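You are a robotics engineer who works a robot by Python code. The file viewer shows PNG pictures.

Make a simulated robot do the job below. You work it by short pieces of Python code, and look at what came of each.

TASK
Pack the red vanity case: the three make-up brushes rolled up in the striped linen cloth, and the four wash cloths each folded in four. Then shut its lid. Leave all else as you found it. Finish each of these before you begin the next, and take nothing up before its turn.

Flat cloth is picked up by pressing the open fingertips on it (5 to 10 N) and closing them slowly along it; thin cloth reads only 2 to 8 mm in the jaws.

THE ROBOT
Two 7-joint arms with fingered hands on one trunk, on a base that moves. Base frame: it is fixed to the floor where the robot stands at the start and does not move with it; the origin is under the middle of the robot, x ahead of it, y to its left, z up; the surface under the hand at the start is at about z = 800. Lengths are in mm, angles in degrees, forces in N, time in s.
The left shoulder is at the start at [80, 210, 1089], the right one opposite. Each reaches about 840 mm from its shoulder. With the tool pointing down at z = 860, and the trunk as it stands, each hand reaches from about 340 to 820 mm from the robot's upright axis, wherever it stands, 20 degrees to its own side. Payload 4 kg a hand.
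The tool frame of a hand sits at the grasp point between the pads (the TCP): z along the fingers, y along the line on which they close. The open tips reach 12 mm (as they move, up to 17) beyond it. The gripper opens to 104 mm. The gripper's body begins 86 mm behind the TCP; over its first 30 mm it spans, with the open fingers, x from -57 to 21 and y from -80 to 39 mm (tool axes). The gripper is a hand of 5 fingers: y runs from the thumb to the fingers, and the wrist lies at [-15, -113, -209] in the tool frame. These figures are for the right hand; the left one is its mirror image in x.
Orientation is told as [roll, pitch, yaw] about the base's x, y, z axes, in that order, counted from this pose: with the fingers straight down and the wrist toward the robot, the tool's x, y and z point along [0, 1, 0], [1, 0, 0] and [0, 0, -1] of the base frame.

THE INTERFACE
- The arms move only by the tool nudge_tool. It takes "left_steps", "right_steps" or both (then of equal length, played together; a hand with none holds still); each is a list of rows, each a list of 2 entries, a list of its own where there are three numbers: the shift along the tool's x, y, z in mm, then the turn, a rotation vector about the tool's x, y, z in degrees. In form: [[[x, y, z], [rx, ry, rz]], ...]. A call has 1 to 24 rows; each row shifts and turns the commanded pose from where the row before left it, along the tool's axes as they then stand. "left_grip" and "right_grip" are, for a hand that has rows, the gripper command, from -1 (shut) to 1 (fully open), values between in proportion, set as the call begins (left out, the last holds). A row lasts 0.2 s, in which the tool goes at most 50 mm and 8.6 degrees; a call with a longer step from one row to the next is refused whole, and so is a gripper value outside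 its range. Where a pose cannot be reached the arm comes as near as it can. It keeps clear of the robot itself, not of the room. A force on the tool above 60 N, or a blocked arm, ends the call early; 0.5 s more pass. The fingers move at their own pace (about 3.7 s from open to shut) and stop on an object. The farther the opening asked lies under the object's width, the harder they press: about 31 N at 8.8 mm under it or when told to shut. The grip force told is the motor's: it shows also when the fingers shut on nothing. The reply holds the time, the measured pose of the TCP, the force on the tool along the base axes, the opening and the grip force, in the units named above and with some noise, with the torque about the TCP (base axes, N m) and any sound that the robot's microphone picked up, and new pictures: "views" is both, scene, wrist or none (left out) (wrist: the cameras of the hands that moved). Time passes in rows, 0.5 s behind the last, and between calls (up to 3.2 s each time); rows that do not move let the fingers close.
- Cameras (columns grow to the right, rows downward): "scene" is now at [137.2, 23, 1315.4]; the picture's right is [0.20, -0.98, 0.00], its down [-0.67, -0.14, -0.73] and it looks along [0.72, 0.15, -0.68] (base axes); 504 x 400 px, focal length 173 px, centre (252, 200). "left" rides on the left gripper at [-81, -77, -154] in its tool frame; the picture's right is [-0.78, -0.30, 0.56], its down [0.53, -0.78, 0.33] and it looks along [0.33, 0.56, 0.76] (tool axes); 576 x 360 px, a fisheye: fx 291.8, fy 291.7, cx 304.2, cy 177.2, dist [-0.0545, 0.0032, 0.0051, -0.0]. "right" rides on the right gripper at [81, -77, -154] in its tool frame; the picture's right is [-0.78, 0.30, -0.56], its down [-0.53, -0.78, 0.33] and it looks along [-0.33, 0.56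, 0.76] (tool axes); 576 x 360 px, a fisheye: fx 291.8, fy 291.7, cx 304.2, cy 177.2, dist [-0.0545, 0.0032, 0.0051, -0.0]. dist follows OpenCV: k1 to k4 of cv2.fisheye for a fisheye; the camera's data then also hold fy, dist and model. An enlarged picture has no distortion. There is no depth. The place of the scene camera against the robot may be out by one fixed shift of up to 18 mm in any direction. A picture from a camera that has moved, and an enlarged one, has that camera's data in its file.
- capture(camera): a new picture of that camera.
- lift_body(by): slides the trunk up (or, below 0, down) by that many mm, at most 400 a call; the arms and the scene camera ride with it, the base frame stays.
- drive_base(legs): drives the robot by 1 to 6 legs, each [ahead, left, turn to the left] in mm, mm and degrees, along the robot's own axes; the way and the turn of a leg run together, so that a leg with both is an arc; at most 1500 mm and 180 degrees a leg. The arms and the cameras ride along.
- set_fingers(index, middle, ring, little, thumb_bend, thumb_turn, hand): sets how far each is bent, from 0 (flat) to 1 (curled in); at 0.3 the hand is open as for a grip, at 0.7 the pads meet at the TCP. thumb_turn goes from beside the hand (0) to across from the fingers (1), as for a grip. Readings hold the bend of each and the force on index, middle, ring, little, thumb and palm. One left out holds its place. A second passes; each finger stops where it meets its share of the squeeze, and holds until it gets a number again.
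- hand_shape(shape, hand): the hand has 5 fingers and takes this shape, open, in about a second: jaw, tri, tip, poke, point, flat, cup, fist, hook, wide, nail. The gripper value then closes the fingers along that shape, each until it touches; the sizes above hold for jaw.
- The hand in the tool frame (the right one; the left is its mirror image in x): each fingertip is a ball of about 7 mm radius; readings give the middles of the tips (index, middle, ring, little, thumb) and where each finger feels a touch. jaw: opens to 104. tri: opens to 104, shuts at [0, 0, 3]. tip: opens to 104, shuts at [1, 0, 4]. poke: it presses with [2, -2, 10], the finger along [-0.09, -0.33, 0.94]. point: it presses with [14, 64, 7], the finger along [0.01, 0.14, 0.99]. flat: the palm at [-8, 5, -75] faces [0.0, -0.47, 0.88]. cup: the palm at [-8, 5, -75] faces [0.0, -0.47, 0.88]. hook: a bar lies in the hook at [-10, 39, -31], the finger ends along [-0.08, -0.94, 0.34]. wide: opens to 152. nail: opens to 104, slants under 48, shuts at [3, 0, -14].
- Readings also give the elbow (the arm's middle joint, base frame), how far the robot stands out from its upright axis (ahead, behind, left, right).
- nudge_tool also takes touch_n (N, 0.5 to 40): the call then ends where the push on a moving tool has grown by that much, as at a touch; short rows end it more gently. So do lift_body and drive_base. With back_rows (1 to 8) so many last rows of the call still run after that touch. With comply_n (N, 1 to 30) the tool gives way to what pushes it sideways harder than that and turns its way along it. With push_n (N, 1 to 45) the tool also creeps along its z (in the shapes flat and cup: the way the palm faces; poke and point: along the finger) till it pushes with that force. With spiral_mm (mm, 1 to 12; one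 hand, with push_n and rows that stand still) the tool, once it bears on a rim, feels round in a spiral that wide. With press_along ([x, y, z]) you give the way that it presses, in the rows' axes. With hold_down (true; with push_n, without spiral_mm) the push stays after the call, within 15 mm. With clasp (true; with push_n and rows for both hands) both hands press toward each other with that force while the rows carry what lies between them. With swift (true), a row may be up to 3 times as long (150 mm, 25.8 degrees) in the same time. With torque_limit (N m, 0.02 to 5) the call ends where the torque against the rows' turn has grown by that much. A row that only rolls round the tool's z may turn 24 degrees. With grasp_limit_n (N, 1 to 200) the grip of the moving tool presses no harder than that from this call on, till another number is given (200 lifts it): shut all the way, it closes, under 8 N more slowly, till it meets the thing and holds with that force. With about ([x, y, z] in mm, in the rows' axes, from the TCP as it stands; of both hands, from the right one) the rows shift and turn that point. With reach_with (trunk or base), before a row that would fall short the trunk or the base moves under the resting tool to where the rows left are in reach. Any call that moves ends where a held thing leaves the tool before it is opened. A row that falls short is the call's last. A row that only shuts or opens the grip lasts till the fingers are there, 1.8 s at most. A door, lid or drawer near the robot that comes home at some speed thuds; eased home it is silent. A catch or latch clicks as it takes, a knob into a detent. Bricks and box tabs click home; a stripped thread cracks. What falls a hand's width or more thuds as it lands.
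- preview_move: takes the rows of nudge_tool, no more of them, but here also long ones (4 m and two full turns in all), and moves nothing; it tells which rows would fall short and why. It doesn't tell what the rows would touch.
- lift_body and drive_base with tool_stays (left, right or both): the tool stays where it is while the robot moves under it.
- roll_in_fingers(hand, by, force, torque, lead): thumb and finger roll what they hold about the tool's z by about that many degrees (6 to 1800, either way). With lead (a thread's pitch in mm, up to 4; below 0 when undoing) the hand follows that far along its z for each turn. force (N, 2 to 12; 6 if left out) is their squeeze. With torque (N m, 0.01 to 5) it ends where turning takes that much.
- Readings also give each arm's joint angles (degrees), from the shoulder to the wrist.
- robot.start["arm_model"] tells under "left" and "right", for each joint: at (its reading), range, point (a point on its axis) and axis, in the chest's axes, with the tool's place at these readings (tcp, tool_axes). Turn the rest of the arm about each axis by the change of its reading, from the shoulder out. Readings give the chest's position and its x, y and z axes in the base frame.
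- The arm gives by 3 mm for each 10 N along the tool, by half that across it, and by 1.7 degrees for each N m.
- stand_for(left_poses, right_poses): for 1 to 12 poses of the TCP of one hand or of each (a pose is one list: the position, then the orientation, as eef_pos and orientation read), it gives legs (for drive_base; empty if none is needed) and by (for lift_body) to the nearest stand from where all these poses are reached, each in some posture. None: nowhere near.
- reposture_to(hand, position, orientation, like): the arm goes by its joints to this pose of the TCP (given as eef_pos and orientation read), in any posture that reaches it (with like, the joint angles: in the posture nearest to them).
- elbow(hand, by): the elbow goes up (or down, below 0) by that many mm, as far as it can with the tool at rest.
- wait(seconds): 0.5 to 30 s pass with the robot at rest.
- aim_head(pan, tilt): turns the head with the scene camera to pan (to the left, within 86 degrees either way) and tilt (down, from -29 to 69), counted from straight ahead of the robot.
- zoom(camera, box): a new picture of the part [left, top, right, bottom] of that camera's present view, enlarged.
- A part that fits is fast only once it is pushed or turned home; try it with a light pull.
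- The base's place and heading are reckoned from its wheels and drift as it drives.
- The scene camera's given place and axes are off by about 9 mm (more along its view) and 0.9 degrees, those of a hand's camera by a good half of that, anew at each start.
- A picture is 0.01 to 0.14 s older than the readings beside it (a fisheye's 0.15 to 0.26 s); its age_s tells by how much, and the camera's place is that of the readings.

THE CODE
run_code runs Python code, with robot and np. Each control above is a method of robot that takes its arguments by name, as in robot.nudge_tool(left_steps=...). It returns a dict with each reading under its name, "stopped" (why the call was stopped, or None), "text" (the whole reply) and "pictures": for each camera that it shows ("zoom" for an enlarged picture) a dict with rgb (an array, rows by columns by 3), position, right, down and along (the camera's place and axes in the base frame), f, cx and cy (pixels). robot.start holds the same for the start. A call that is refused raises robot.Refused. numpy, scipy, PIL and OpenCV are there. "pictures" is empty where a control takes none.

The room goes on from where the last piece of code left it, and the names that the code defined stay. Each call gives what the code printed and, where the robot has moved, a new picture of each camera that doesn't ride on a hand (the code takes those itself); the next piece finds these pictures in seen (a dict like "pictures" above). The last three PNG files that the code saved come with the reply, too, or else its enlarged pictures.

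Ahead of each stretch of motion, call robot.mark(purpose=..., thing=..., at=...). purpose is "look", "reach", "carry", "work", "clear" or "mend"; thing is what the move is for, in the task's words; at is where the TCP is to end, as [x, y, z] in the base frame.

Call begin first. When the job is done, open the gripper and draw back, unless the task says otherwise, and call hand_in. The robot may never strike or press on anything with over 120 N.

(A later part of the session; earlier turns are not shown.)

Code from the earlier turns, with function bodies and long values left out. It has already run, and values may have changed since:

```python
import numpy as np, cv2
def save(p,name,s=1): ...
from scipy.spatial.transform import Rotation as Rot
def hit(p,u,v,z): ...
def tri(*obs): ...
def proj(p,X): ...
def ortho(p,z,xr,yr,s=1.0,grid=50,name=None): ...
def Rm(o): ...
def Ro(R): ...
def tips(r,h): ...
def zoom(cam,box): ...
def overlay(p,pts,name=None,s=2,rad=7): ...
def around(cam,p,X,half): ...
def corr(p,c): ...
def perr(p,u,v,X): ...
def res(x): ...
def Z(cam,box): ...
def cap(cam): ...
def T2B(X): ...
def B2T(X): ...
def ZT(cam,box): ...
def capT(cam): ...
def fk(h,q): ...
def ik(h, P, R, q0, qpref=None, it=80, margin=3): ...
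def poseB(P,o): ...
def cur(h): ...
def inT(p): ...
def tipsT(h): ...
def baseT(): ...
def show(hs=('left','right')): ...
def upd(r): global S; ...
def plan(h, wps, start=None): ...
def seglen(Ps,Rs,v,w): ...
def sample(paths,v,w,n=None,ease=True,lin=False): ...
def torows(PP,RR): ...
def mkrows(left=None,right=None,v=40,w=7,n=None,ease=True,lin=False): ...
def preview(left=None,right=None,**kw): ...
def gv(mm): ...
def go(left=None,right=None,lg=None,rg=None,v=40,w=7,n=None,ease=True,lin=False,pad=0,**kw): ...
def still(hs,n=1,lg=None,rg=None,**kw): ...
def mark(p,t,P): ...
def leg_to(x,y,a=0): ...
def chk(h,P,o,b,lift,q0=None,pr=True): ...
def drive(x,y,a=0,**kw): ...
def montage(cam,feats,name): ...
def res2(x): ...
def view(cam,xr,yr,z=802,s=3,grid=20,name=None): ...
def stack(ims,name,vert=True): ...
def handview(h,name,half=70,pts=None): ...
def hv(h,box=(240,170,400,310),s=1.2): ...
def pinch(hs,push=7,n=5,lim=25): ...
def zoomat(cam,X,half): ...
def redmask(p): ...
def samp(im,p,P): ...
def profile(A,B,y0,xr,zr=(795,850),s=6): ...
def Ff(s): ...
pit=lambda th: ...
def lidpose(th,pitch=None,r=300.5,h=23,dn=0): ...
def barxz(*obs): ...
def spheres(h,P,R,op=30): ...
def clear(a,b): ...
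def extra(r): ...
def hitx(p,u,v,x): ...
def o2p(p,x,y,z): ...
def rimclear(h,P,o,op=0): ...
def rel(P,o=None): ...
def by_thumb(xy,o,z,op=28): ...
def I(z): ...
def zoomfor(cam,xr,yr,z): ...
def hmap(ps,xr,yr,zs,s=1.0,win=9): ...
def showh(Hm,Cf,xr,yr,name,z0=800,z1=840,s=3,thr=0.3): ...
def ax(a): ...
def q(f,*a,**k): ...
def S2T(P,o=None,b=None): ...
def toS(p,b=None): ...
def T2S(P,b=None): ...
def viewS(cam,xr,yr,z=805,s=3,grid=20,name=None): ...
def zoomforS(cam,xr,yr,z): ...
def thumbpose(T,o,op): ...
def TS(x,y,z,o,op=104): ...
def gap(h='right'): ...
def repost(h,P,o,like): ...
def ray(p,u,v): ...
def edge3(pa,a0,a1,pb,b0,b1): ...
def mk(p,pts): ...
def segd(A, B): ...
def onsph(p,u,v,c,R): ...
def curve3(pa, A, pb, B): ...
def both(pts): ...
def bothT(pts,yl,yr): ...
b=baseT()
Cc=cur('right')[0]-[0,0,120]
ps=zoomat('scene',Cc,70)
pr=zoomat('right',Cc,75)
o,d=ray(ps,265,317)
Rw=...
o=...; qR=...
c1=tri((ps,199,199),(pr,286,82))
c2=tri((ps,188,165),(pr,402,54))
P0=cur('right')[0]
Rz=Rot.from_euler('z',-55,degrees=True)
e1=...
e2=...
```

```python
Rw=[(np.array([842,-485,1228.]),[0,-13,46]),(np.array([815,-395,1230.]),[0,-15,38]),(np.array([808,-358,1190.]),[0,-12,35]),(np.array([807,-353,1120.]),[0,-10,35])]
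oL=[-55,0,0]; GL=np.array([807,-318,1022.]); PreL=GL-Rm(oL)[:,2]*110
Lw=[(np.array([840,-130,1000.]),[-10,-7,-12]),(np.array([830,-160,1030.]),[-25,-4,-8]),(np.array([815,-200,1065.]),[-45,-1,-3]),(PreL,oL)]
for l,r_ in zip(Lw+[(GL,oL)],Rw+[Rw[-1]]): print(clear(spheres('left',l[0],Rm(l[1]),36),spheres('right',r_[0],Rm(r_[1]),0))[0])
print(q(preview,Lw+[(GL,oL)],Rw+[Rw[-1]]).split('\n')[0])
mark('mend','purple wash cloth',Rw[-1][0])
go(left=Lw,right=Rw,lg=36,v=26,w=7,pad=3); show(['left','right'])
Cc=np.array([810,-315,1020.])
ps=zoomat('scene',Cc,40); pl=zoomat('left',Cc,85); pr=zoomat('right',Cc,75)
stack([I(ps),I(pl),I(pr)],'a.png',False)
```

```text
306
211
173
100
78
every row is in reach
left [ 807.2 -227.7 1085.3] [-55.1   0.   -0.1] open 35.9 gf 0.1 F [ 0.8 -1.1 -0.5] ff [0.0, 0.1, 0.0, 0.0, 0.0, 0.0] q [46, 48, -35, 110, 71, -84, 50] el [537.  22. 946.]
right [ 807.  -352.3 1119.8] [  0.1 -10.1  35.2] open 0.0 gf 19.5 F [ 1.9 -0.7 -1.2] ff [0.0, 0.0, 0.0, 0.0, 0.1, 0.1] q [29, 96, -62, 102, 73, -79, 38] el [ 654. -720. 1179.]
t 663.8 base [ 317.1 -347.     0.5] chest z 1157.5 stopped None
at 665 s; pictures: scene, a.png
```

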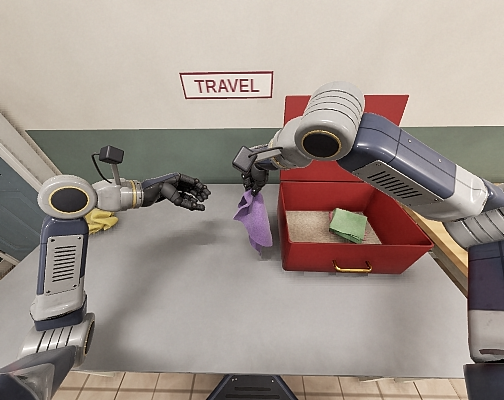

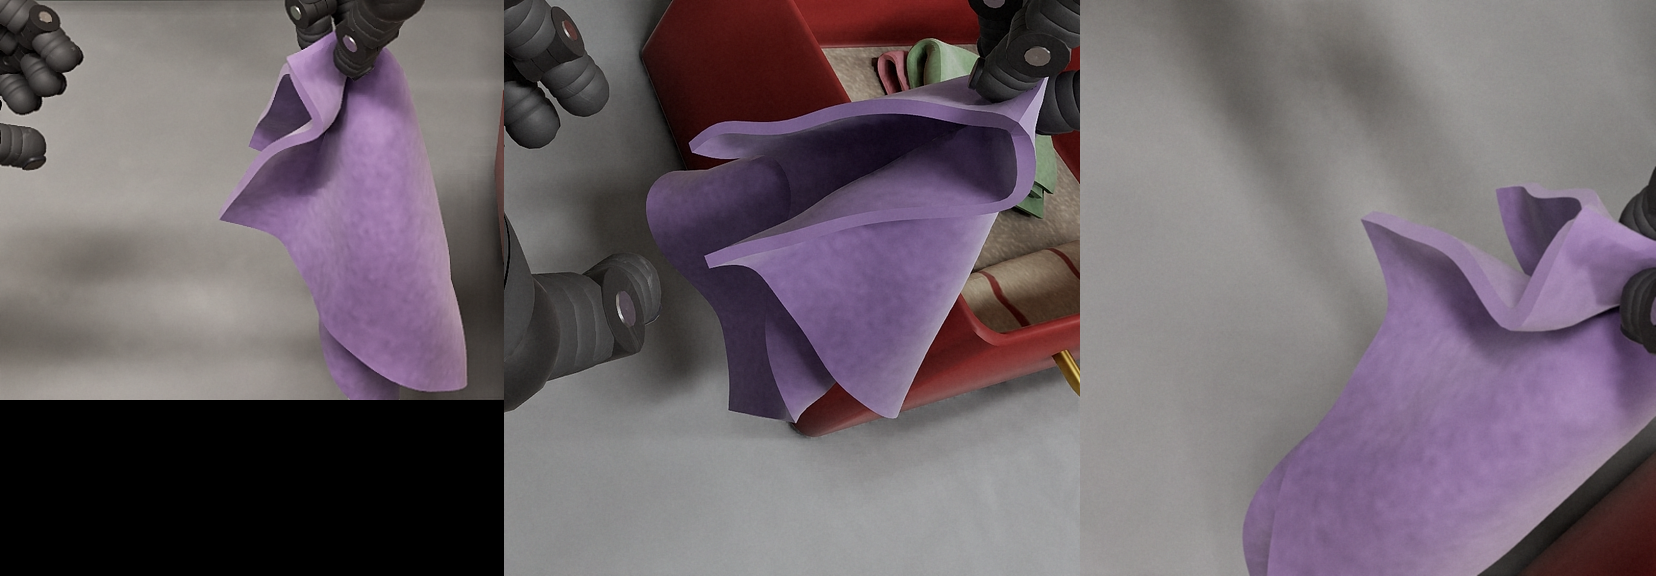

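```python
N=tri((ps,221,218),(pl,204,262),(pr,284,217)); F=tri((ps,251,147),(pl,188,147),(pr,418,190)); print(N,F)
top=curve3(pl,[(240,249),(280,234),(330,219),(380,212),(440,212)],pr,np.array([(284,217),(315,220),(350,238),(385,262),(410,298),(440,325),(490,322),(535,300)],float)); print(top)
side=curve3(pr,[(295,250),(308,290),(303,320),(285,350)],ps,np.array([(221,218),(250,225),(280,238),(298,270),(320,310)],float)); print(side)
print(curve3(pl,[(230,128),(300,118),(370,105)],pr,np.array([(418,190),(440,185),(470,190),(505,192),(520,205)],float)))
```

```text
(array([ 805.4, -298.2, 1015.6]), [0.4, 1.0, 1.3]) (array([ 847.8, -309. , 1019.6]), [0.1, 0.7, 0.7])
[(array([ 803.7, -304.5, 1029.1]), [0.1, 0.1]), (array([ 802.1, -312.9, 1040.9]), [0.0, 0.0]), (array([ 799.1, -322.6, 1054.1]), [0.0, 0.0]), (array([ 793.8, -329.9, 1066.8]), [0.0, 0.0]), (array([ 785.4, -336.1, 1080.9]), [0.0, 0.0])]
[(array([ 800.7, -308.5, 1017.8]), [0.1, 0.1]), (array([ 802.9, -319.7, 1008.7]), [0.0, 0.0]), (array([ 798.4, -326.7, 1006. ]), [0.0, 0.0]), (array([ 790.9, -331.4, 1002.5]), [0.1, 0.1])]
[(array([ 843.5, -315. , 1039.3]), [0.0, 0.0]), (array([ 830.2, -322. , 1064.5]), [0.0, 0.0]), (array([ 819.5, -327.9, 1086.6]), [0.1, 0.1])]
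at 665 s; pictures: none, as the robot has not moved
```

```python
oL=[-60,0,-9]; GL=np.array([798,-319,1031.]); W1=GL-Rm(oL)[:,2]*50
print(clear(spheres('left',GL,Rm(oL),36),spheres('right',cur('right')[0],Rm([0,-10,35]),0)))
mark('mend','purple wash cloth',GL)
go(left=[(W1,oL),(GL,oL)],v=18,w=5,pad=1); show(['left'])
Cc=GL
stack([I(zoomat('scene',Cc,26)),I(zoomat('left',Cc,70)),I(zoomat('right',Cc,60))],'a.png',False)
```

```text
(68, [836.0, -317.0, 1042.0], [810.0, -343.0, 1117.0])
left [ 798.1 -319.1 1031.1] [-59.9   0.   -8.7] open 35.9 gf 0.1 F [ 1.1 -0.9 -0.5] ff [0.1, 0.1, 0.0, 0.0, 0.0, 0.0] q [38, 37, -43, 109, 67, -74, 44] el [524. -24. 909.]
t 667.0 base [ 317.1 -347.     0.5] chest z 1156.5 stopped None
at 668 s; pictures: scene, a.png
```

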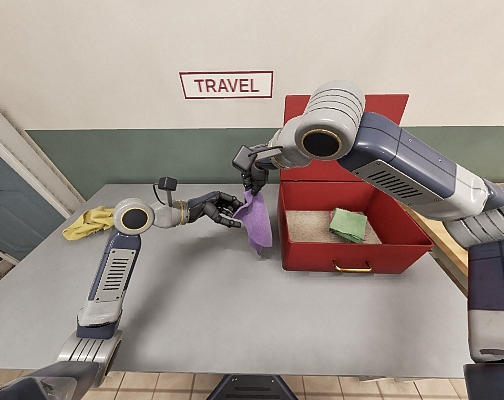

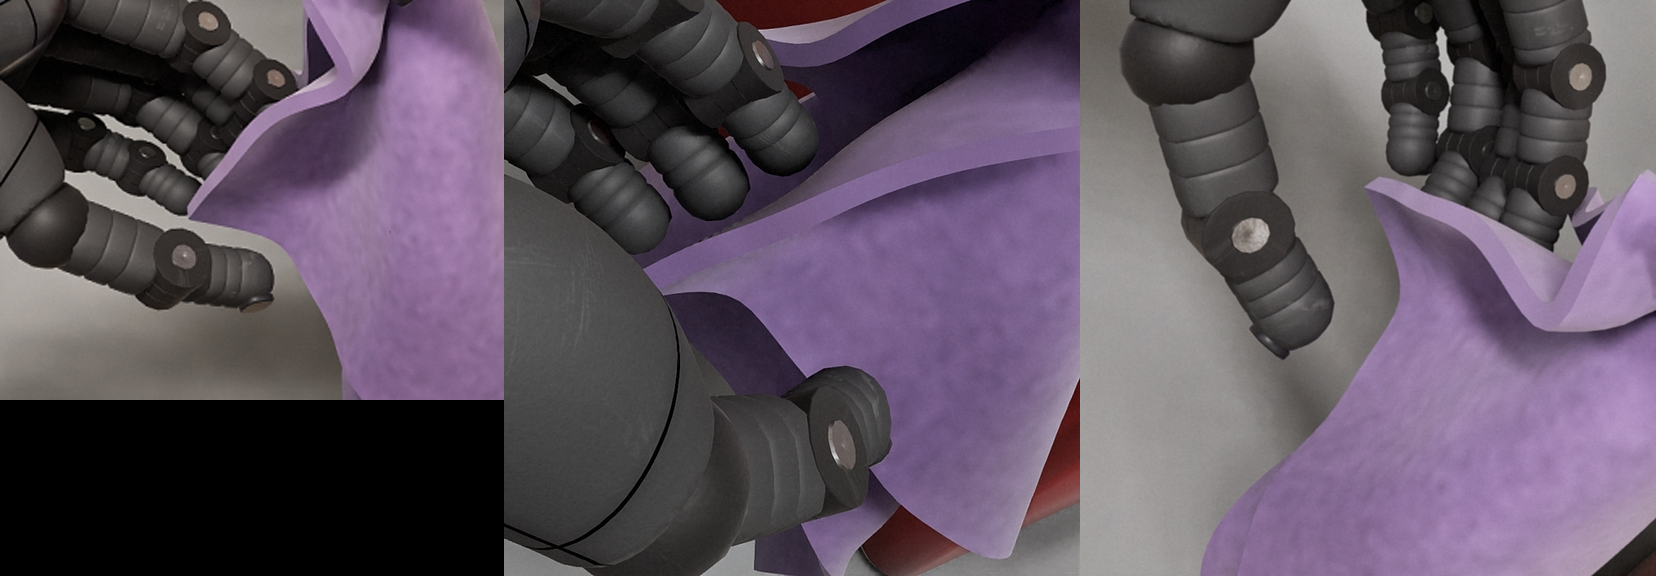

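```python
go(left=[(GL+Rm(oL)[:,2]*3,oL)],lg=0,n=2,ease=False,pad=10,grasp_limit_n=25); show(['left']); print(gap('left'))
a=zoomat('right',GL,45); c=zoomat('scene',GL,20); stack([I(c),I(a)],'b.png',False)
Lw=[(np.array([802,-285,1065.]),[-40,-4,-10]),(np.array([808,-245,1120.]),[-10,-10,-15]),(np.array([812,-225,1155.]),[18,-15,-25])]
Rw=[(np.array([815,-385,1150.]),[10,-8,30]),(np.array([820,-420,1125.]),[30,-4,15]),(np.array([820,-410,1070.]),[50,0,5])]
for l,r_ in zip(Lw,Rw): print(clear(spheres('left',l[0],Rm(l[1]),0),spheres('right',r_[0],Rm(r_[1]),36))[0], rimclear('right',*r_,36))
print(q(preview,Lw,Rw).split('\n')[0])
qR=np.array([29,96,-62,102,73,-79,38.])
for P,o in Rw: qR=chk('right',P,o,b,68,qR)[0]
```

```text
left [ 797.8 -321.2 1029.9] [-59.9   0.   -9.2] open 0.0 gf 24.4 F [ 1.  -1.   0.8] ff [0.1, 0.1, 0.1, 0.0, 0.0, 0.1] q [38, 37, -43, 108, 67, -73, 44] el [524. -25. 909.]
t 672.2 base [ 317.1 -347.     0.5] chest z 1156.5 stopped None
[14.4, 15.9]
92 {'front': 181, 'back': 272, 'left': 179, 'right': 449}
135 {'front': 152, 'back': 241, 'left': 140, 'right': 371}
157 {'front': 105, 'back': 200, 'left': 72, 'right': 286}
every row is in reach
r [ 815. -385. 1150.] [10 -8 30] OK [ 27  86 -45  96  71 -93  33] el [ 658. -702. 1121.] wr [ 716. -500. 1336.]
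r [ 820. -420. 1125.] [30 -4 15] OK [ 35  74 -42 100  73 -90  44] el [ 623. -730. 1060.] wr [ 726. -566. 1290.]
r [ 820. -410. 1070.] [50  0  5] OK [ 41  54 -45 107  68 -78  53] el [ 566. -720.  969.] wr [ 719. -589. 1193.]
at 673 s; pictures: scene, b.png
```

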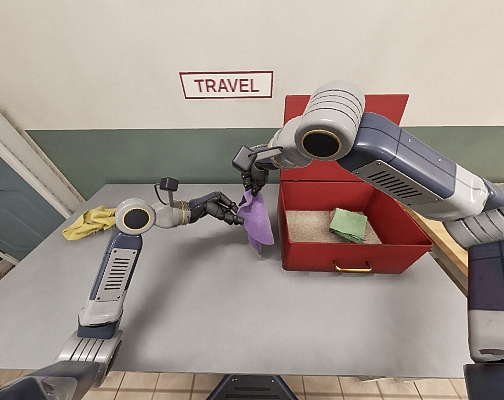

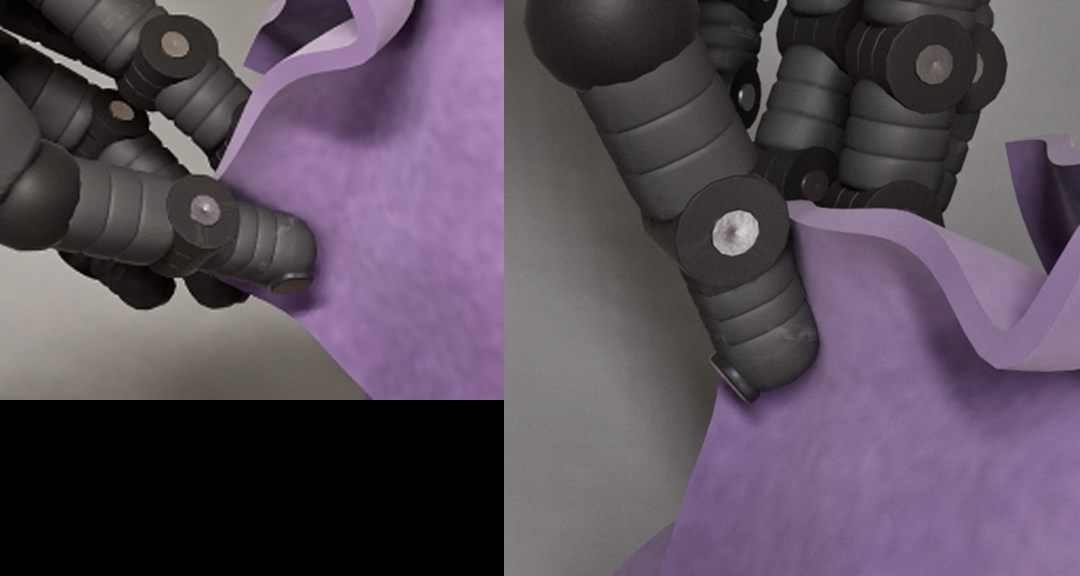

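```python
Lw=[(np.array([800,-275,1065.]),[-40,-4,-10]),(np.array([802,-215,1120.]),[-10,-10,-15]),(np.array([805,-175,1155.]),[18,-15,-25])]
Rw=[(np.array([812,-375,1148.]),[10,-8,30]),(np.array([815,-385,1120.]),[32,-4,15]),(np.array([812,-350,1055.]),[52,0,5])]
print(q(preview,Lw,Rw).split('\n')[0])
still(['right'],n=1,rg=36)
go(left=Lw,right=Rw,v=24,w=6,pad=4); show(['left','right']); print(gap('left'))
Cc=np.array([810,-190,1000.])
ps=zoomat('scene',Cc,65); pl=zoomat('left',Cc,120); pr=zoomat('right',Cc,135)
stack([I(ps),I(pl),I(pr)],'a.png',False)
```

```text
every row is in reach
left [ 804.7 -175.  1154.6] [ 18.  -15.2 -24.9] open 0.0 gf 25.2 F [ 1.8  0.1 -0.4] ff [0.0, 0.0, 0.1, 0.0, 0.0, 0.0] q [43, 87, -45, 115, 58, -100, 24] el [ 605.   77. 1128.]
right [ 811.4 -350.4 1055.3] [51.9  0.2  5.2] open 36.8 gf 0.1 F [ 0.6 -1.4  5. ] ff [0.0, 0.1, 0.0, 0.0, 0.1, 0.0] q [42, 62, -63, 109, 66, -62, 67] el [ 581. -746. 1007.]
t 678.4 base [ 317.1 -347.     0.5] chest z 1157.7 stopped None
[14.6, 16.3]
at 680 s; pictures: scene, a.png
```

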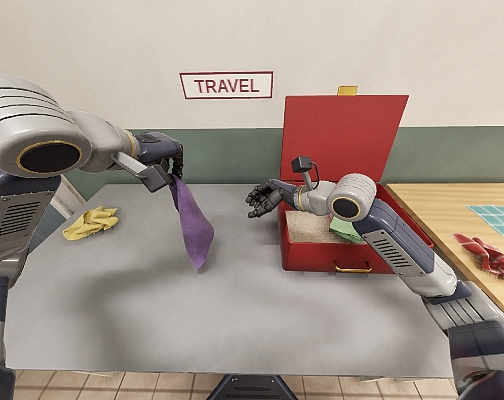

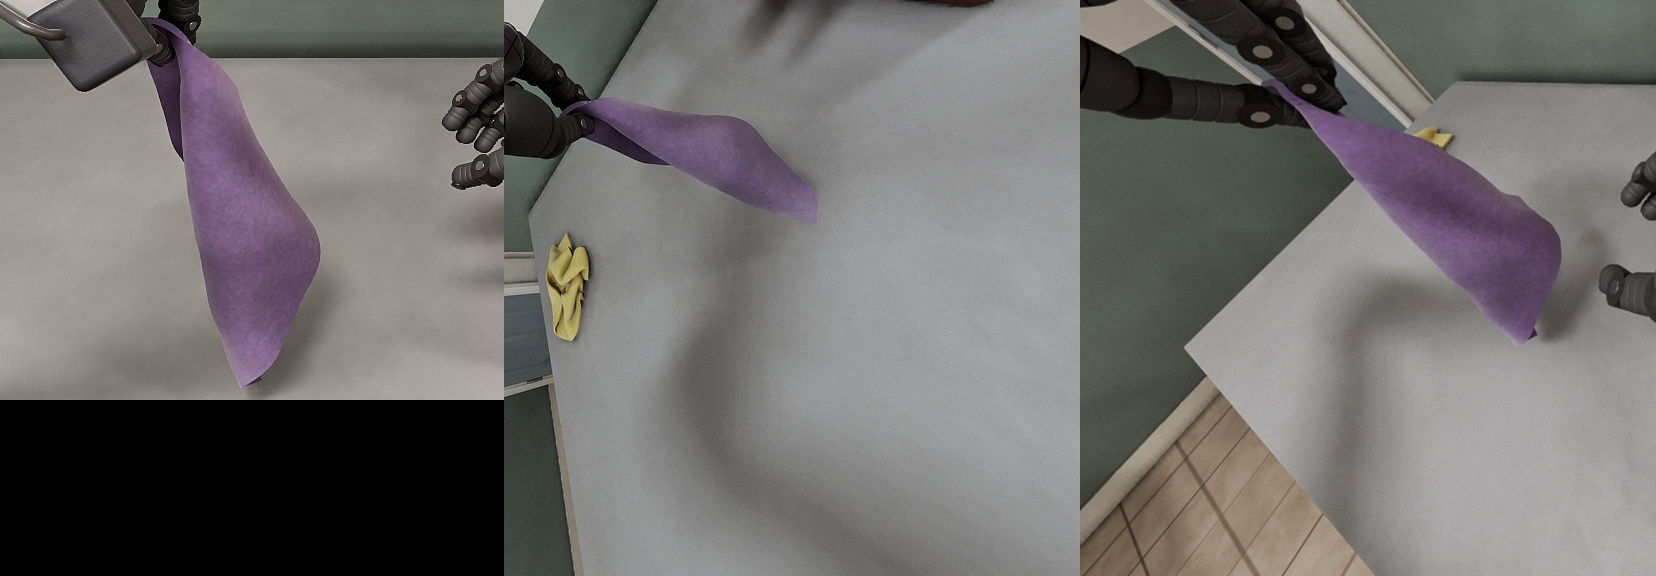

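```python
Lw=[(np.array([805,-180,1155.]),[22,-15,-120])]
print(q(preview,Lw+[(np.array([805,-180,1155.]),[22,-15,-150])],None).split('\n')[0])
qL=np.array([43,87,-45,115,58,-100,24.]); chk('left',*Lw[0],b,68,qL)
mark('mend','purple wash cloth',Lw[0][0])
go(left=Lw,v=26,w=6.5,pad=4); show(['left'])
Cc=np.array([810,-210,990.])
ps=zoomat('scene',Cc,55); pl=zoomat('left',Cc,90); pr=zoomat('right',Cc,110)
stack([I(ps),I(pl),I(pr)],'a.png',False)
```

```text
left hand would fall short: row 18, 19 (row 18: the arm would meet the robot's body; short by 0.0 mm and 5.0 degrees; the last pose is in reach with the trunk moved by 100.0 mm; with reach_with the robot looks for a place from which the rows are in reach)
l [ 805. -180. 1155.] [  22  -15 -120] OK [  35   82  -34   66  114 -112  -77] el [ 626.   44. 1101.] wr [ 827.   -8. 1318.]
left [ 805.3 -179.5 1154.8] [  21.8  -15.4 -120.2] open 0.0 gf 24.7 F [-0.7 -1.  -1.7] ff [0.0, 0.0, 0.1, 0.0, 0.0, 0.1] q [40, 85, -42, 67, 122, -108, -79] el [ 617.   63. 1118.]
t 685.9 base [ 317.1 -347.     0.5] chest z 1156.9 stopped None
at 687 s; pictures: scene, a.png
```

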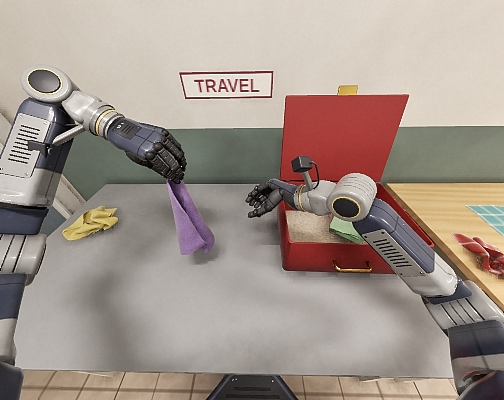

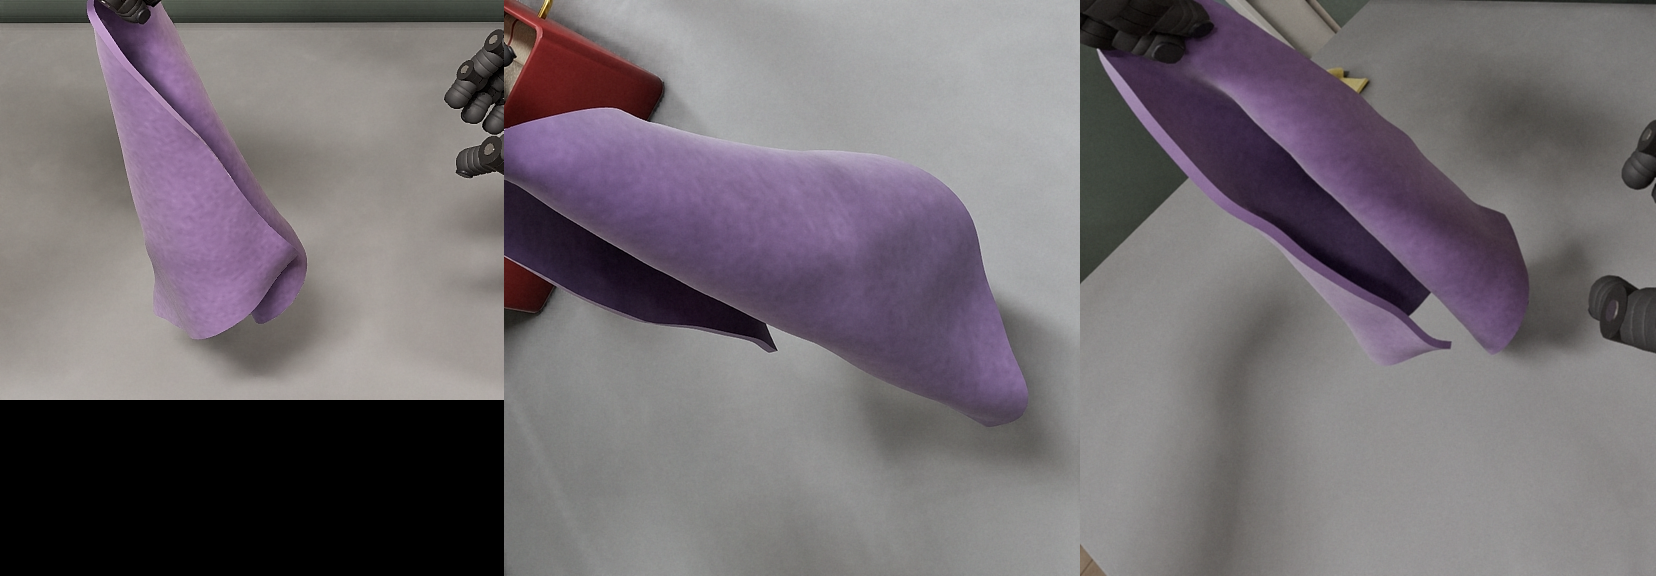

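```python
N=tri((ps,298,256),(pl,272,351),(pr,371,346)); print(N)
top=curve3(pr,[(340,333),(315,312),(270,288),(215,250),(150,210)],ps,np.array([(298,256),(275,232),(250,203),(232,175),(200,135),(150,85),(100,25)],float)); print('top',top)
print('top2',curve3(pl,[(255,338),(215,328),(165,322),(100,300)],ps,np.array([(298,256),(275,232),(250,203),(232,175),(200,135),(150,85),(100,25)],float)))
print('low',curve3(pr,[(345,350),(325,360),(305,363)],ps,np.array([(298,256),(280,275),(262,300),(245,320),(220,335),(195,338)],float)))
for z in (950,970,990):
    print(z,'right sil',[hit(pr,u,v,z)[:2].round().tolist() for u,v in [(412,352),(380,322),(350,292),(300,240),(240,185)]])
    print(z,'scene sil',[hit(ps,u,v,z)[:2].round().tolist() for u,v in [(307,270),(300,238),(285,215),(262,180)]])
    print(z,'left sil',[hit(pl,u,v,z)[:2].round().tolist() for u,v in [(400,385),(330,350),(262,322),(180,290)]])
print(pr['position'],pl['position'])
```

```text
(array([ 809.8, -202.1,  929.5]), [24.6, 51.4, 51.6])
top [(array([ 752.7, -248.9, 1014.3]), [0.1, 0.1]), (array([ 755.7, -240.5, 1027. ]), [0.0, 0.0]), (array([ 755.6, -232.4, 1049.5]), [0.1, 0.1]), (array([ 758.2, -223.5, 1076.5]), [0.1, 0.1]), (array([ 759.7, -213.3, 1102.4]), [0.2, 0.2])]
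top2 [(array([ 853.4, -184.8,  943.5]), [0.0, 0.0]), (array([ 847.3, -178.4,  987.1]), [0.1, 0.1]), (array([ 839.3, -164.6, 1040.7]), [0.1, 0.1]), (array([ 827.9, -154.2, 1091.3]), [0.2, 0.2])]
low [(array([ 748.3, -229.2,  981.3]), [0.0, 0.0]), (array([ 740.2, -237.7, 1000.6]), [0.0, 0.0]), (array([ 734.4, -184.2,  953.3]), [0.0, 0.0])]
950 right sil [[762.0, -247.0], [771.0, -216.0], [781.0, -182.0], [802.0, -113.0], [828.0, -12.0]]
950 scene sil [[786.0, -241.0], [813.0, -232.0], [833.0, -217.0], [866.0, -194.0]]
950 left sil [[824.0, -127.0], [831.0, -153.0], [842.0, -182.0], [860.0, -228.0]]
970 right sil [[761.0, -260.0], [768.0, -231.0], [778.0, -200.0], [797.0, -137.0], [822.0, -43.0]]
970 scene sil [[772.0, -247.0], [797.0, -238.0], [816.0, -224.0], [848.0, -202.0]]
970 left sil [[819.0, -120.0], [826.0, -144.0], [836.0, -172.0], [852.0, -214.0]]
990 right sil [[759.0, -274.0], [766.0, -247.0], [775.0, -218.0], [792.0, -160.0], [815.0, -74.0]]
990 scene sil [[757.0, -252.0], [781.0, -244.0], [800.0, -231.0], [830.0, -210.0]]
990 left sil [[814.0, -113.0], [820.0, -136.0], [829.0, -161.0], [844.0, -201.0]]
[ 740.1 -429.5 1219.9] [ 745.3  -25.5 1245.3]
at 687 s; pictures: none, as the robot has not moved
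```

```python
print(tri((ps,298,256),(pr,371,346)))
X=tri((ps,298,256),(pr,371,346))[0]
ps2=zoomat('scene',X,22); pr2=zoomat('right',X,50); pl2=zoomat('left',X,70)
pts=[(X,'red')]
stack([mk(ps2,pts),mk(pr2,pts),mk(pl2,pts)],'a.png',False)
```

```text
(array([ 756.2, -251.8,  999.4]), [4.8, 4.8])
at 691 s; pictures: a.png
```

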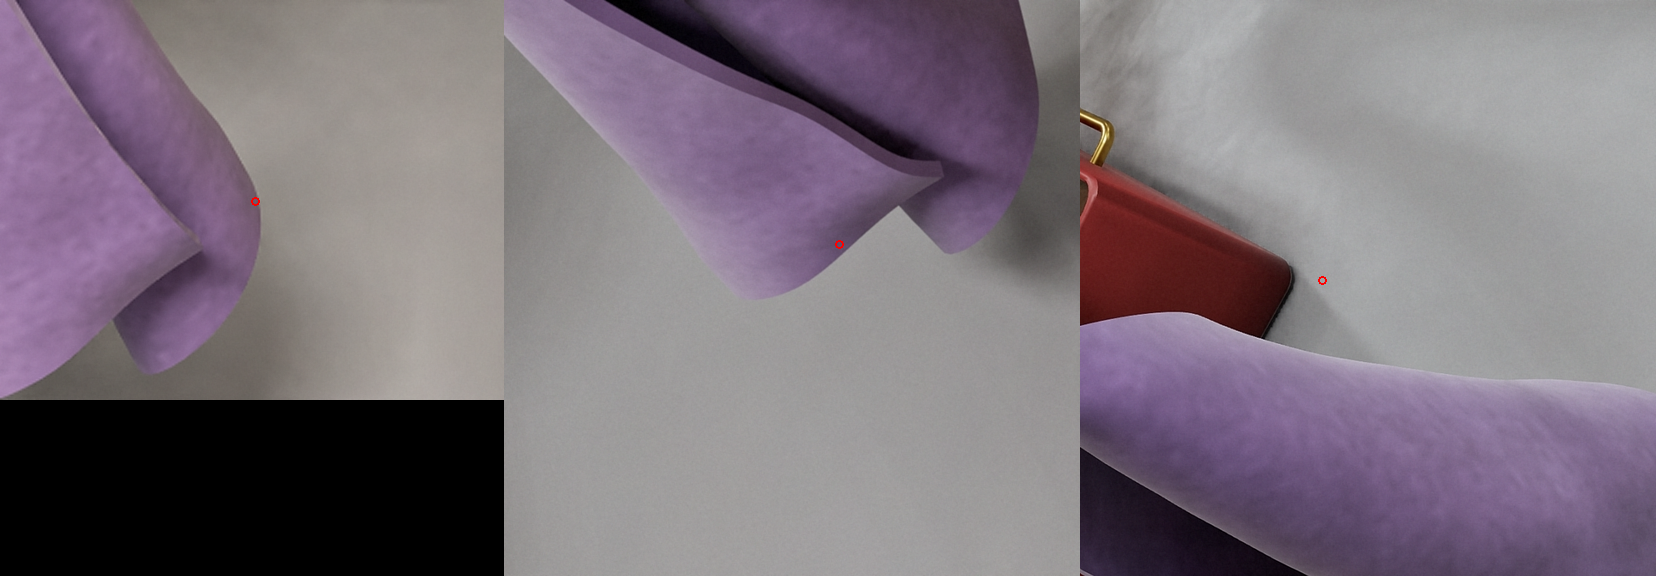

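```python
N=tri((ps2,202,246),(pr2,438,170)); print(N)
Cc=np.array([790,-215,985.])
ps=zoomat('scene',Cc,32); pr=zoomat('right',Cc,70); pl=zoomat('left',Cc,75)
pts=[(N[0],'red')]
stack([mk(ps,pts),mk(pr,pts),mk(pl,pts)],'a.png',False)
```

```text
(array([ 786.8, -222.2,  939.5]), [0.5, 0.5])
at 692 s; pictures: a.png
```

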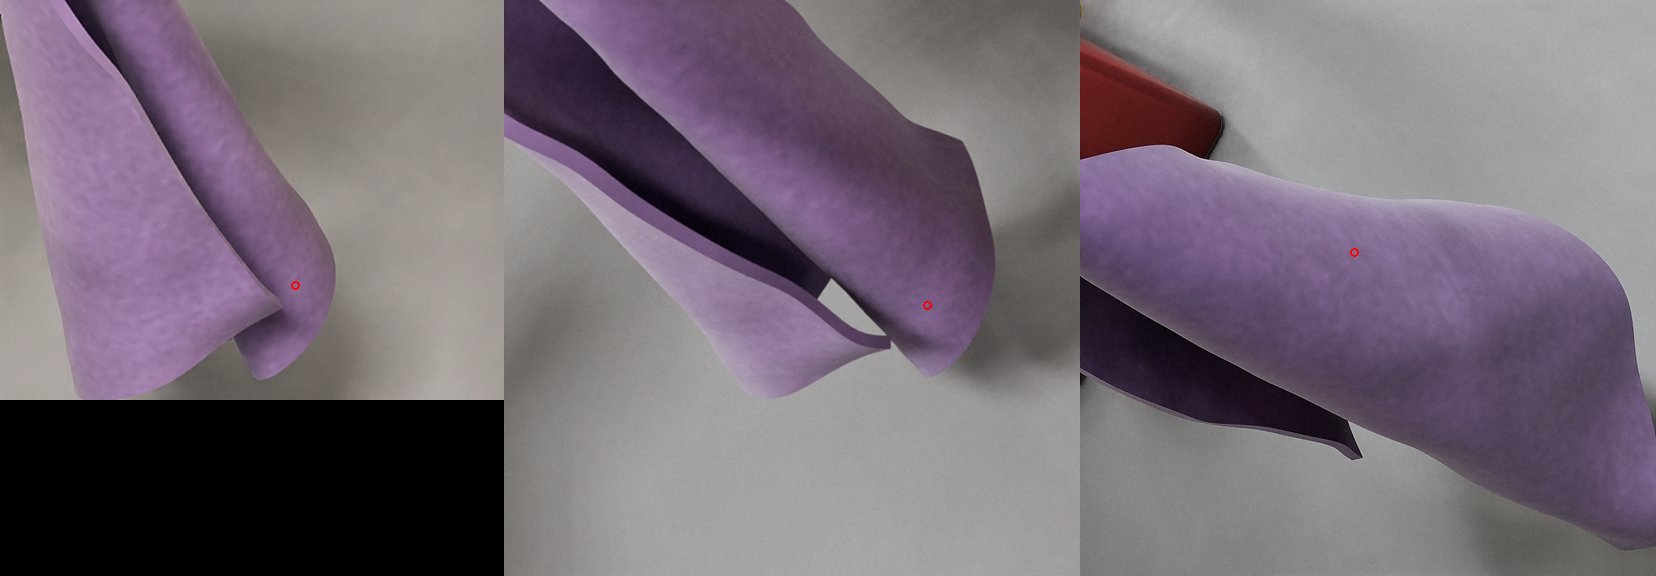

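```python
upd(robot.wait(seconds=6))
Cc=np.array([785,-220,955.])
ps=zoomat('scene',Cc,22); pr=zoomat('right',Cc,50); upd(robot.wait(seconds=0.6)); ps2=zoomat('scene',Cc,22); pr2=zoomat('right',Cc,50)
stack([I(ps),I(pr)],'a.png',False); stack([I(ps2),I(pr2)],'b.png',False)
```

```text
at 699 s; pictures: scene, a.png, b.png
```

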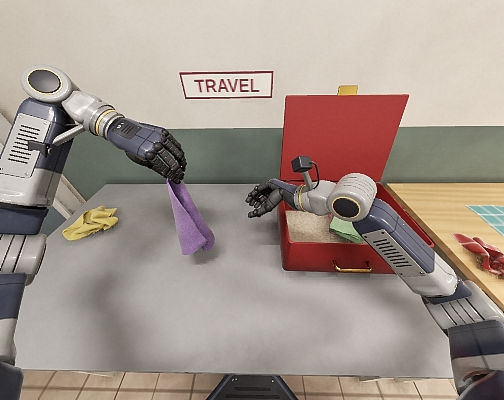

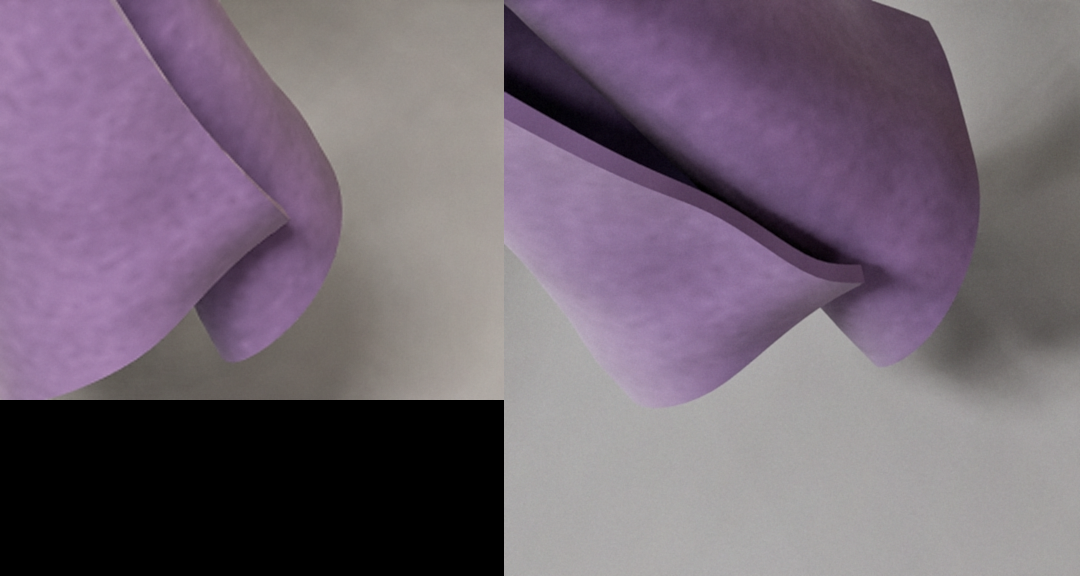

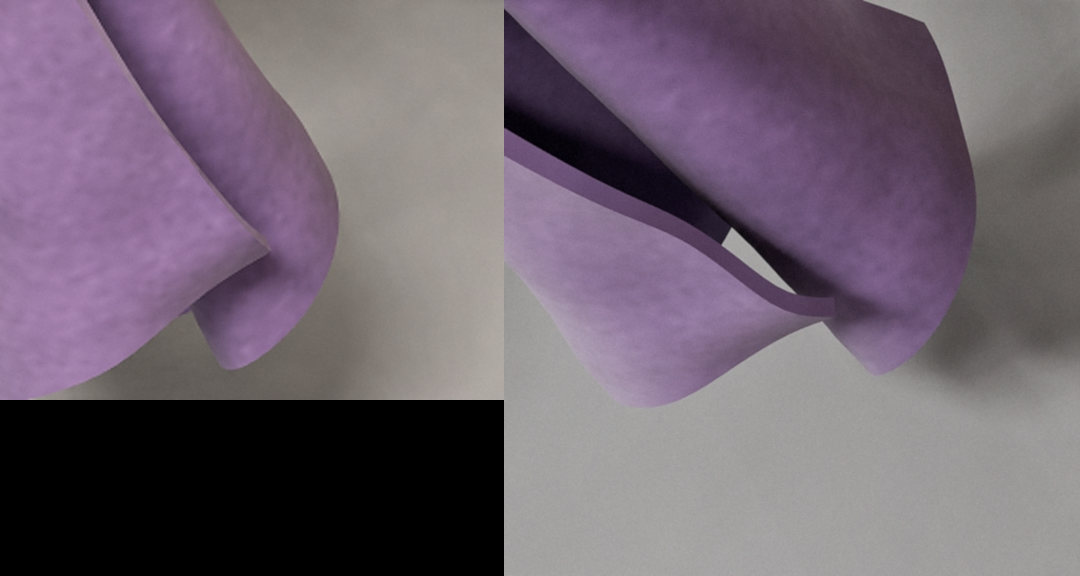

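```python
print(tri((ps,288,219),(pr,357,274)),tri((ps2,270,250),(pr2,330,307)))
E=np.array([(288,219),(250,180),(210,137),(165,80),(120,5)],float)
print('top',curve3(pr,[(310,265),(260,233),(200,200),(100,153),(10,108)],ps,E))
E2=np.array([(270,250),(235,215),(190,160),(140,85),(90,3)],float)
print('top',curve3(pr2,[(280,297),(235,260),(180,228),(90,188),(10,147)],ps2,E2))
print('low',curve3(pr,[(320,305),(280,338),(230,378),(160,406)],ps,np.array([(288,222),(240,260),(195,308),(140,358),(55,397)],float)))
for z in (950,970,990):
    print(z,'right sil',[hit(pr2,u,v,z)[:2].round().tolist() for u,v in [(372,372),(318,322),(228,228),(110,110),(5,12)]],'outer',[hit(pr2,u,v,z)[:2].round().tolist() for u,v in [(440,325),(470,220),(455,120)]])
    print(z,'scene sil',[hit(ps2,u,v,z)[:2].round().tolist() for u,v in [(300,315),(338,220),(300,110),(228,5)]])
print('lobe bottom',tri((ps2,233,368),(pr2,374,374)))
```

```text
(array([ 782.8, -227.1,  950.7]), [0.4, 0.4]) (array([ 774.1, -224. ,  949.5]), [0.4, 0.4])
top [(array([ 778.5, -225.5,  965.2]), [0.1, 0.1]), (array([ 779. , -219.5,  978.9]), [0.0, 0.0]), (array([ 778.4, -214.2,  995.2]), [0.1, 0.1]), (array([ 775.6, -209.5, 1021.4]), [0.0, 0.0]), (array([ 773.6, -207.1, 1043.6]), [0.1, 0.1])]
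top [(array([ 770. , -222. ,  964.6]), [0.1, 0.1]), (array([ 772.2, -215.7,  977. ]), [0.0, 0.0]), (array([ 772.2, -211.3,  992.7]), [0.1, 0.1]), (array([ 769.4, -208.3, 1017.1]), [0.2, 0.2]), (array([ 768.2, -205.6, 1037. ]), [0.2, 0.2])]
low [(array([ 780., -181.,  897.]), [0.0, 0.0]), (array([ 767.4, -184.5,  910.8]), [0.7, 0.7]), (array([ 753.3, -195.4,  934.9]), [1.4, 1.4]), (array([ 740.7, -220.7,  979.2]), [0.0, 0.0])]
950 right sil [[764.0, -244.0], [770.0, -224.0], [782.0, -184.0], [800.0, -124.0], [818.0, -59.0]] outer [[779.0, -255.0], [803.0, -249.0], [825.0, -231.0]]
950 scene sil [[755.0, -235.0], [783.0, -240.0], [820.0, -223.0], [858.0, -195.0]]
970 right sil [[763.0, -258.0], [768.0, -239.0], [779.0, -203.0], [796.0, -146.0], [812.0, -87.0]] outer [[776.0, -268.0], [798.0, -262.0], [819.0, -245.0]]
970 scene sil [[742.0, -241.0], [769.0, -245.0], [804.0, -229.0], [840.0, -202.0]]
990 right sil [[761.0, -272.0], [765.0, -254.0], [776.0, -221.0], [791.0, -169.0], [806.0, -114.0]] outer [[773.0, -281.0], [794.0, -276.0], [813.0, -260.0]]
990 scene sil [[729.0, -247.0], [755.0, -251.0], [787.0, -236.0], [822.0, -210.0]]
lobe bottom (array([ 770.2, -206.7,  898. ]), [2.3, 2.3])
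at 699 s; pictures: none, as the robot has not moved
```

```python
oR=[66,0,2]; GR=np.array([764,-208,972.]); W1=GR-Rm(oR)[:,2]*60
qR=np.array([42,62,-63,109,66,-62,67.]); chk('right',W1,oR,b,68,qR); chk('right',GR,oR,b,68,qR)
print(q(preview,None,[(W1,oR),(GR,oR)]).split('\n')[0], clear(spheres('left',cur('left')[0],Rm([22,-15,-120]),0),spheres('right',GR,Rm(oR),36))[0])
mark('mend','purple wash cloth',GR)
go(right=[(W1,oR),(GR,oR)],v=18,w=5,pad=3); show(['right'])
Cc=GR+[5,0,0]
ps=zoomat('scene',Cc,28); pr=zoomat('right',Cc,70)
stack([I(ps),I(pr)],'a.png',False)
```

```text
r [ 766. -263.  996.] [66  0  2] OK [ 30  25 -59 115  37 -55  65] el [ 490. -631.  881.] wr [ 656. -464. 1068.]
r [ 764. -208.  972.] [66  0  2] OK [ 19  25 -59 108  26 -48  73] el [ 501. -609.  880.] wr [ 655. -409. 1043.]
every row is in reach 139
right [ 764.8 -207.7  971.6] [65.7 -0.3  1.9] open 36.8 gf 0.0 F [ 1.9 -2.7  2.4] ff [0.1, 0.0, 0.0, 0.1, 0.0, 0.0] q [26, 33, -73, 109, 24, -44, 86] el [ 537. -645.  903.]
t 702.2 base [ 317.1 -347.     0.5] chest z 1156.8 stopped None
at 703 s; pictures: scene, a.png
```

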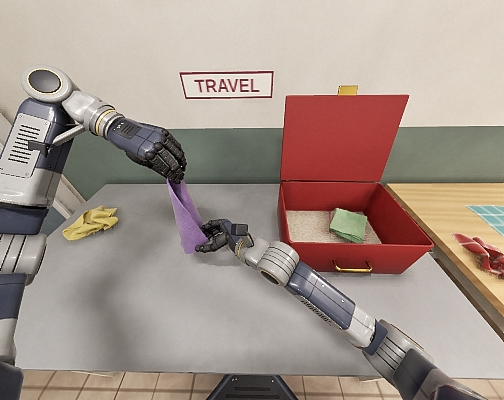

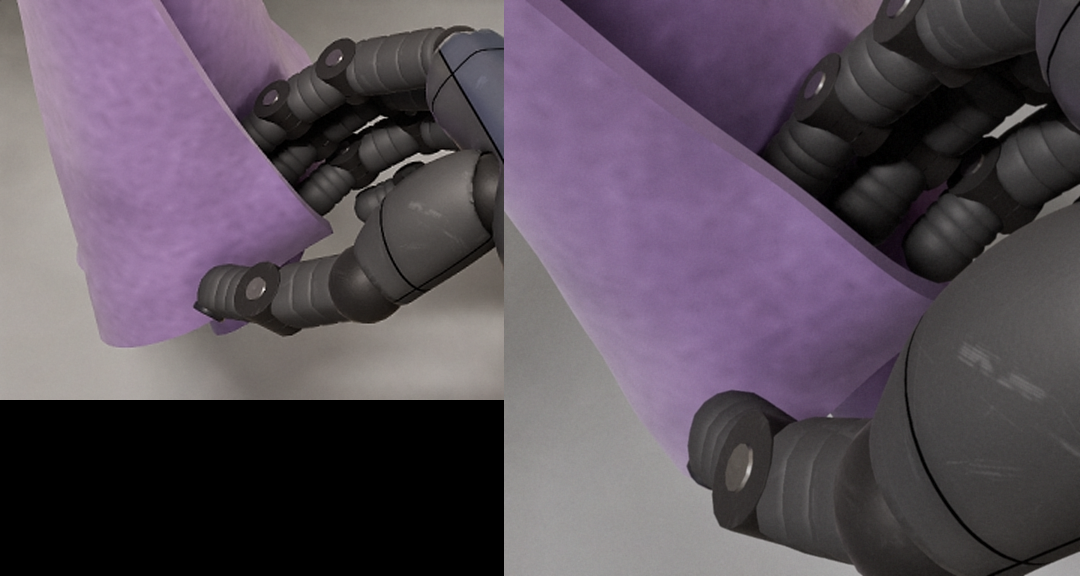

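```python
E=curve3(pr,[(425,290),(370,260),(320,215),(250,160),(150,92)],ps,np.array([(331,229),(300,197),(265,155),(230,110),(195,50),(172,5)],float))
Rr=Rm(oR); Pr=cur('right')[0]
for e in E: print(e,(Rr.T@(e[0]-Pr)).round())
```

```text
(array([ 776.9, -224.5,  953.1]), [0.1, 0.1]) [-24.  11.  -8.]
(array([ 773.4, -221.8,  968.9]), [0.1, 0.1]) [ -8.   8. -12.]
(array([ 775.9, -216.2,  979.3]), [0.1, 0.1]) [  3.  11. -11.]
(array([ 776.6, -210.5,  995.2]), [0.1, 0.1]) [ 20.  12. -13.]
(array([ 772.5, -207.8, 1018.9]), [0.1, 0.1]) [ 43.   8. -20.]
at 703 s; pictures: none, as the robot has not moved
```

```python
go(right=[(GR+Rm(oR)[:,2]*3,oR)],rg=0,n=2,ease=False,pad=10,grasp_limit_n=25); show(['right']); print(gap('right'))
stack([I(zoomat('scene',Cc,28)),I(zoomat('right',Cc,70))],'a.png',False)
yl,yr=-108,-306
Lw=[(np.array([812,-170,1148.]),[20,-15,-90]),(np.array([830,-148,1122.]),[12,-15,-52]),(np.array([855,-120,1088.]),[4,-15,-25]),(np.array([872,yl,1062.]),[0,-15,-14])]
Rw=[(np.array([785,-235,980.]),[52,-3,4]),(np.array([815,-275,1003.]),[33,-8,8]),(np.array([852,-298,1040.]),[12,-13,12]),(np.array([872,yr,1062.]),[0,-15,14])]
for l,r_ in zip(Lw,Rw):
    print(round(np.linalg.norm(l[0]-r_[0])),clear(spheres('left',l[0],Rm(l[1]),0),spheres('right',r_[0],Rm(r_[1]),0))[0])
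print(q(preview,Lw,Rw).split('\n')[0])
```

```text
right [ 765.1 -206.2  971.1] [66.   0.3  1.9] open 0.0 gf 25.0 F [ 0.1 -2.4  3.3] ff [0.0, 0.0, 0.0, 0.1, 0.0, 0.0] q [25, 33, -72, 108, 24, -44, 86] el [ 537. -644.  903.]
t 705.4 base [ 317.1 -347.     0.5] chest z 1156.8 stopped None
[17.0, 19.3]
182 123
175 135
184 72
198 44
every row is in reach
at 706 s; pictures: scene, a.png
```

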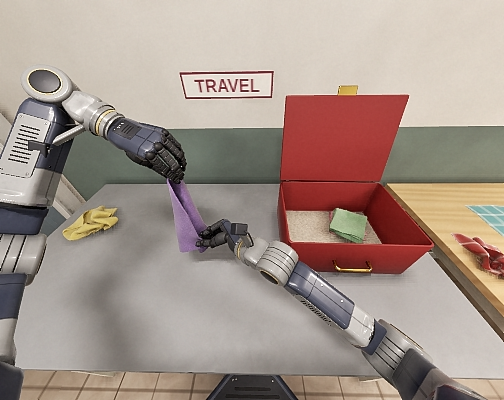

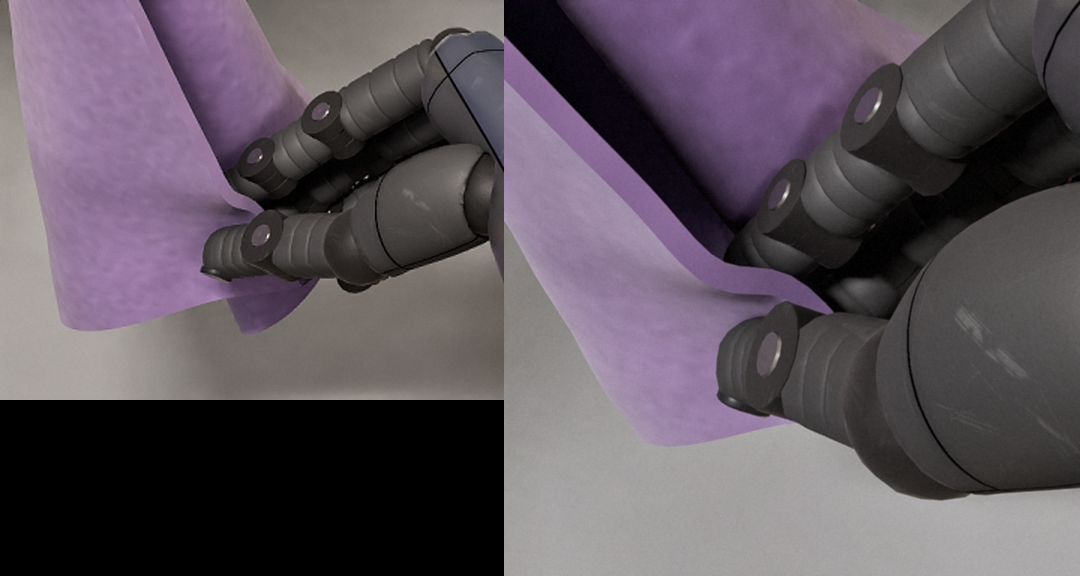

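```python
mark('mend','purple wash cloth',Rw[-1][0])
go(left=Lw,right=Rw,v=24,w=6.5,pad=4); show(['left','right']); print(gap('left'),gap('right'))
Cc=np.array([872,-207,940.])
ps=zoomat('scene',Cc,55); pl=zoomat('left',Cc,125); pr=zoomat('right',Cc,125)
stack([I(ps),I(pl),I(pr)],'a.png',False)
```

```text
left [ 871.9 -108.  1062.2] [  0.2 -15.2 -14. ] open 0.0 gf 24.9 F [ 0.6 -0.5 -0.5] ff [0.0, 0.1, 0.1, 0.0, 0.1, 0.0] q [61, 78, -62, 104, 63, -72, 23] el [ 525.  124. 1085.]
right [ 871.2 -305.7 1061.5] [  0.3 -15.1  14. ] open 0.0 gf 26.0 F [ 1.3  0.2 -0.6] ff [0.0, 0.1, 0.0, 0.0, 0.0, 0.1] q [13, 87, -71, 94, 42, -84, 61] el [ 688. -644. 1135.]
t 710.2 base [ 317.  -347.     0.5] chest z 1157.1 stopped None
[14.2, 15.9] [16.4, 19.5]
at 711 s; pictures: scene, a.png
```

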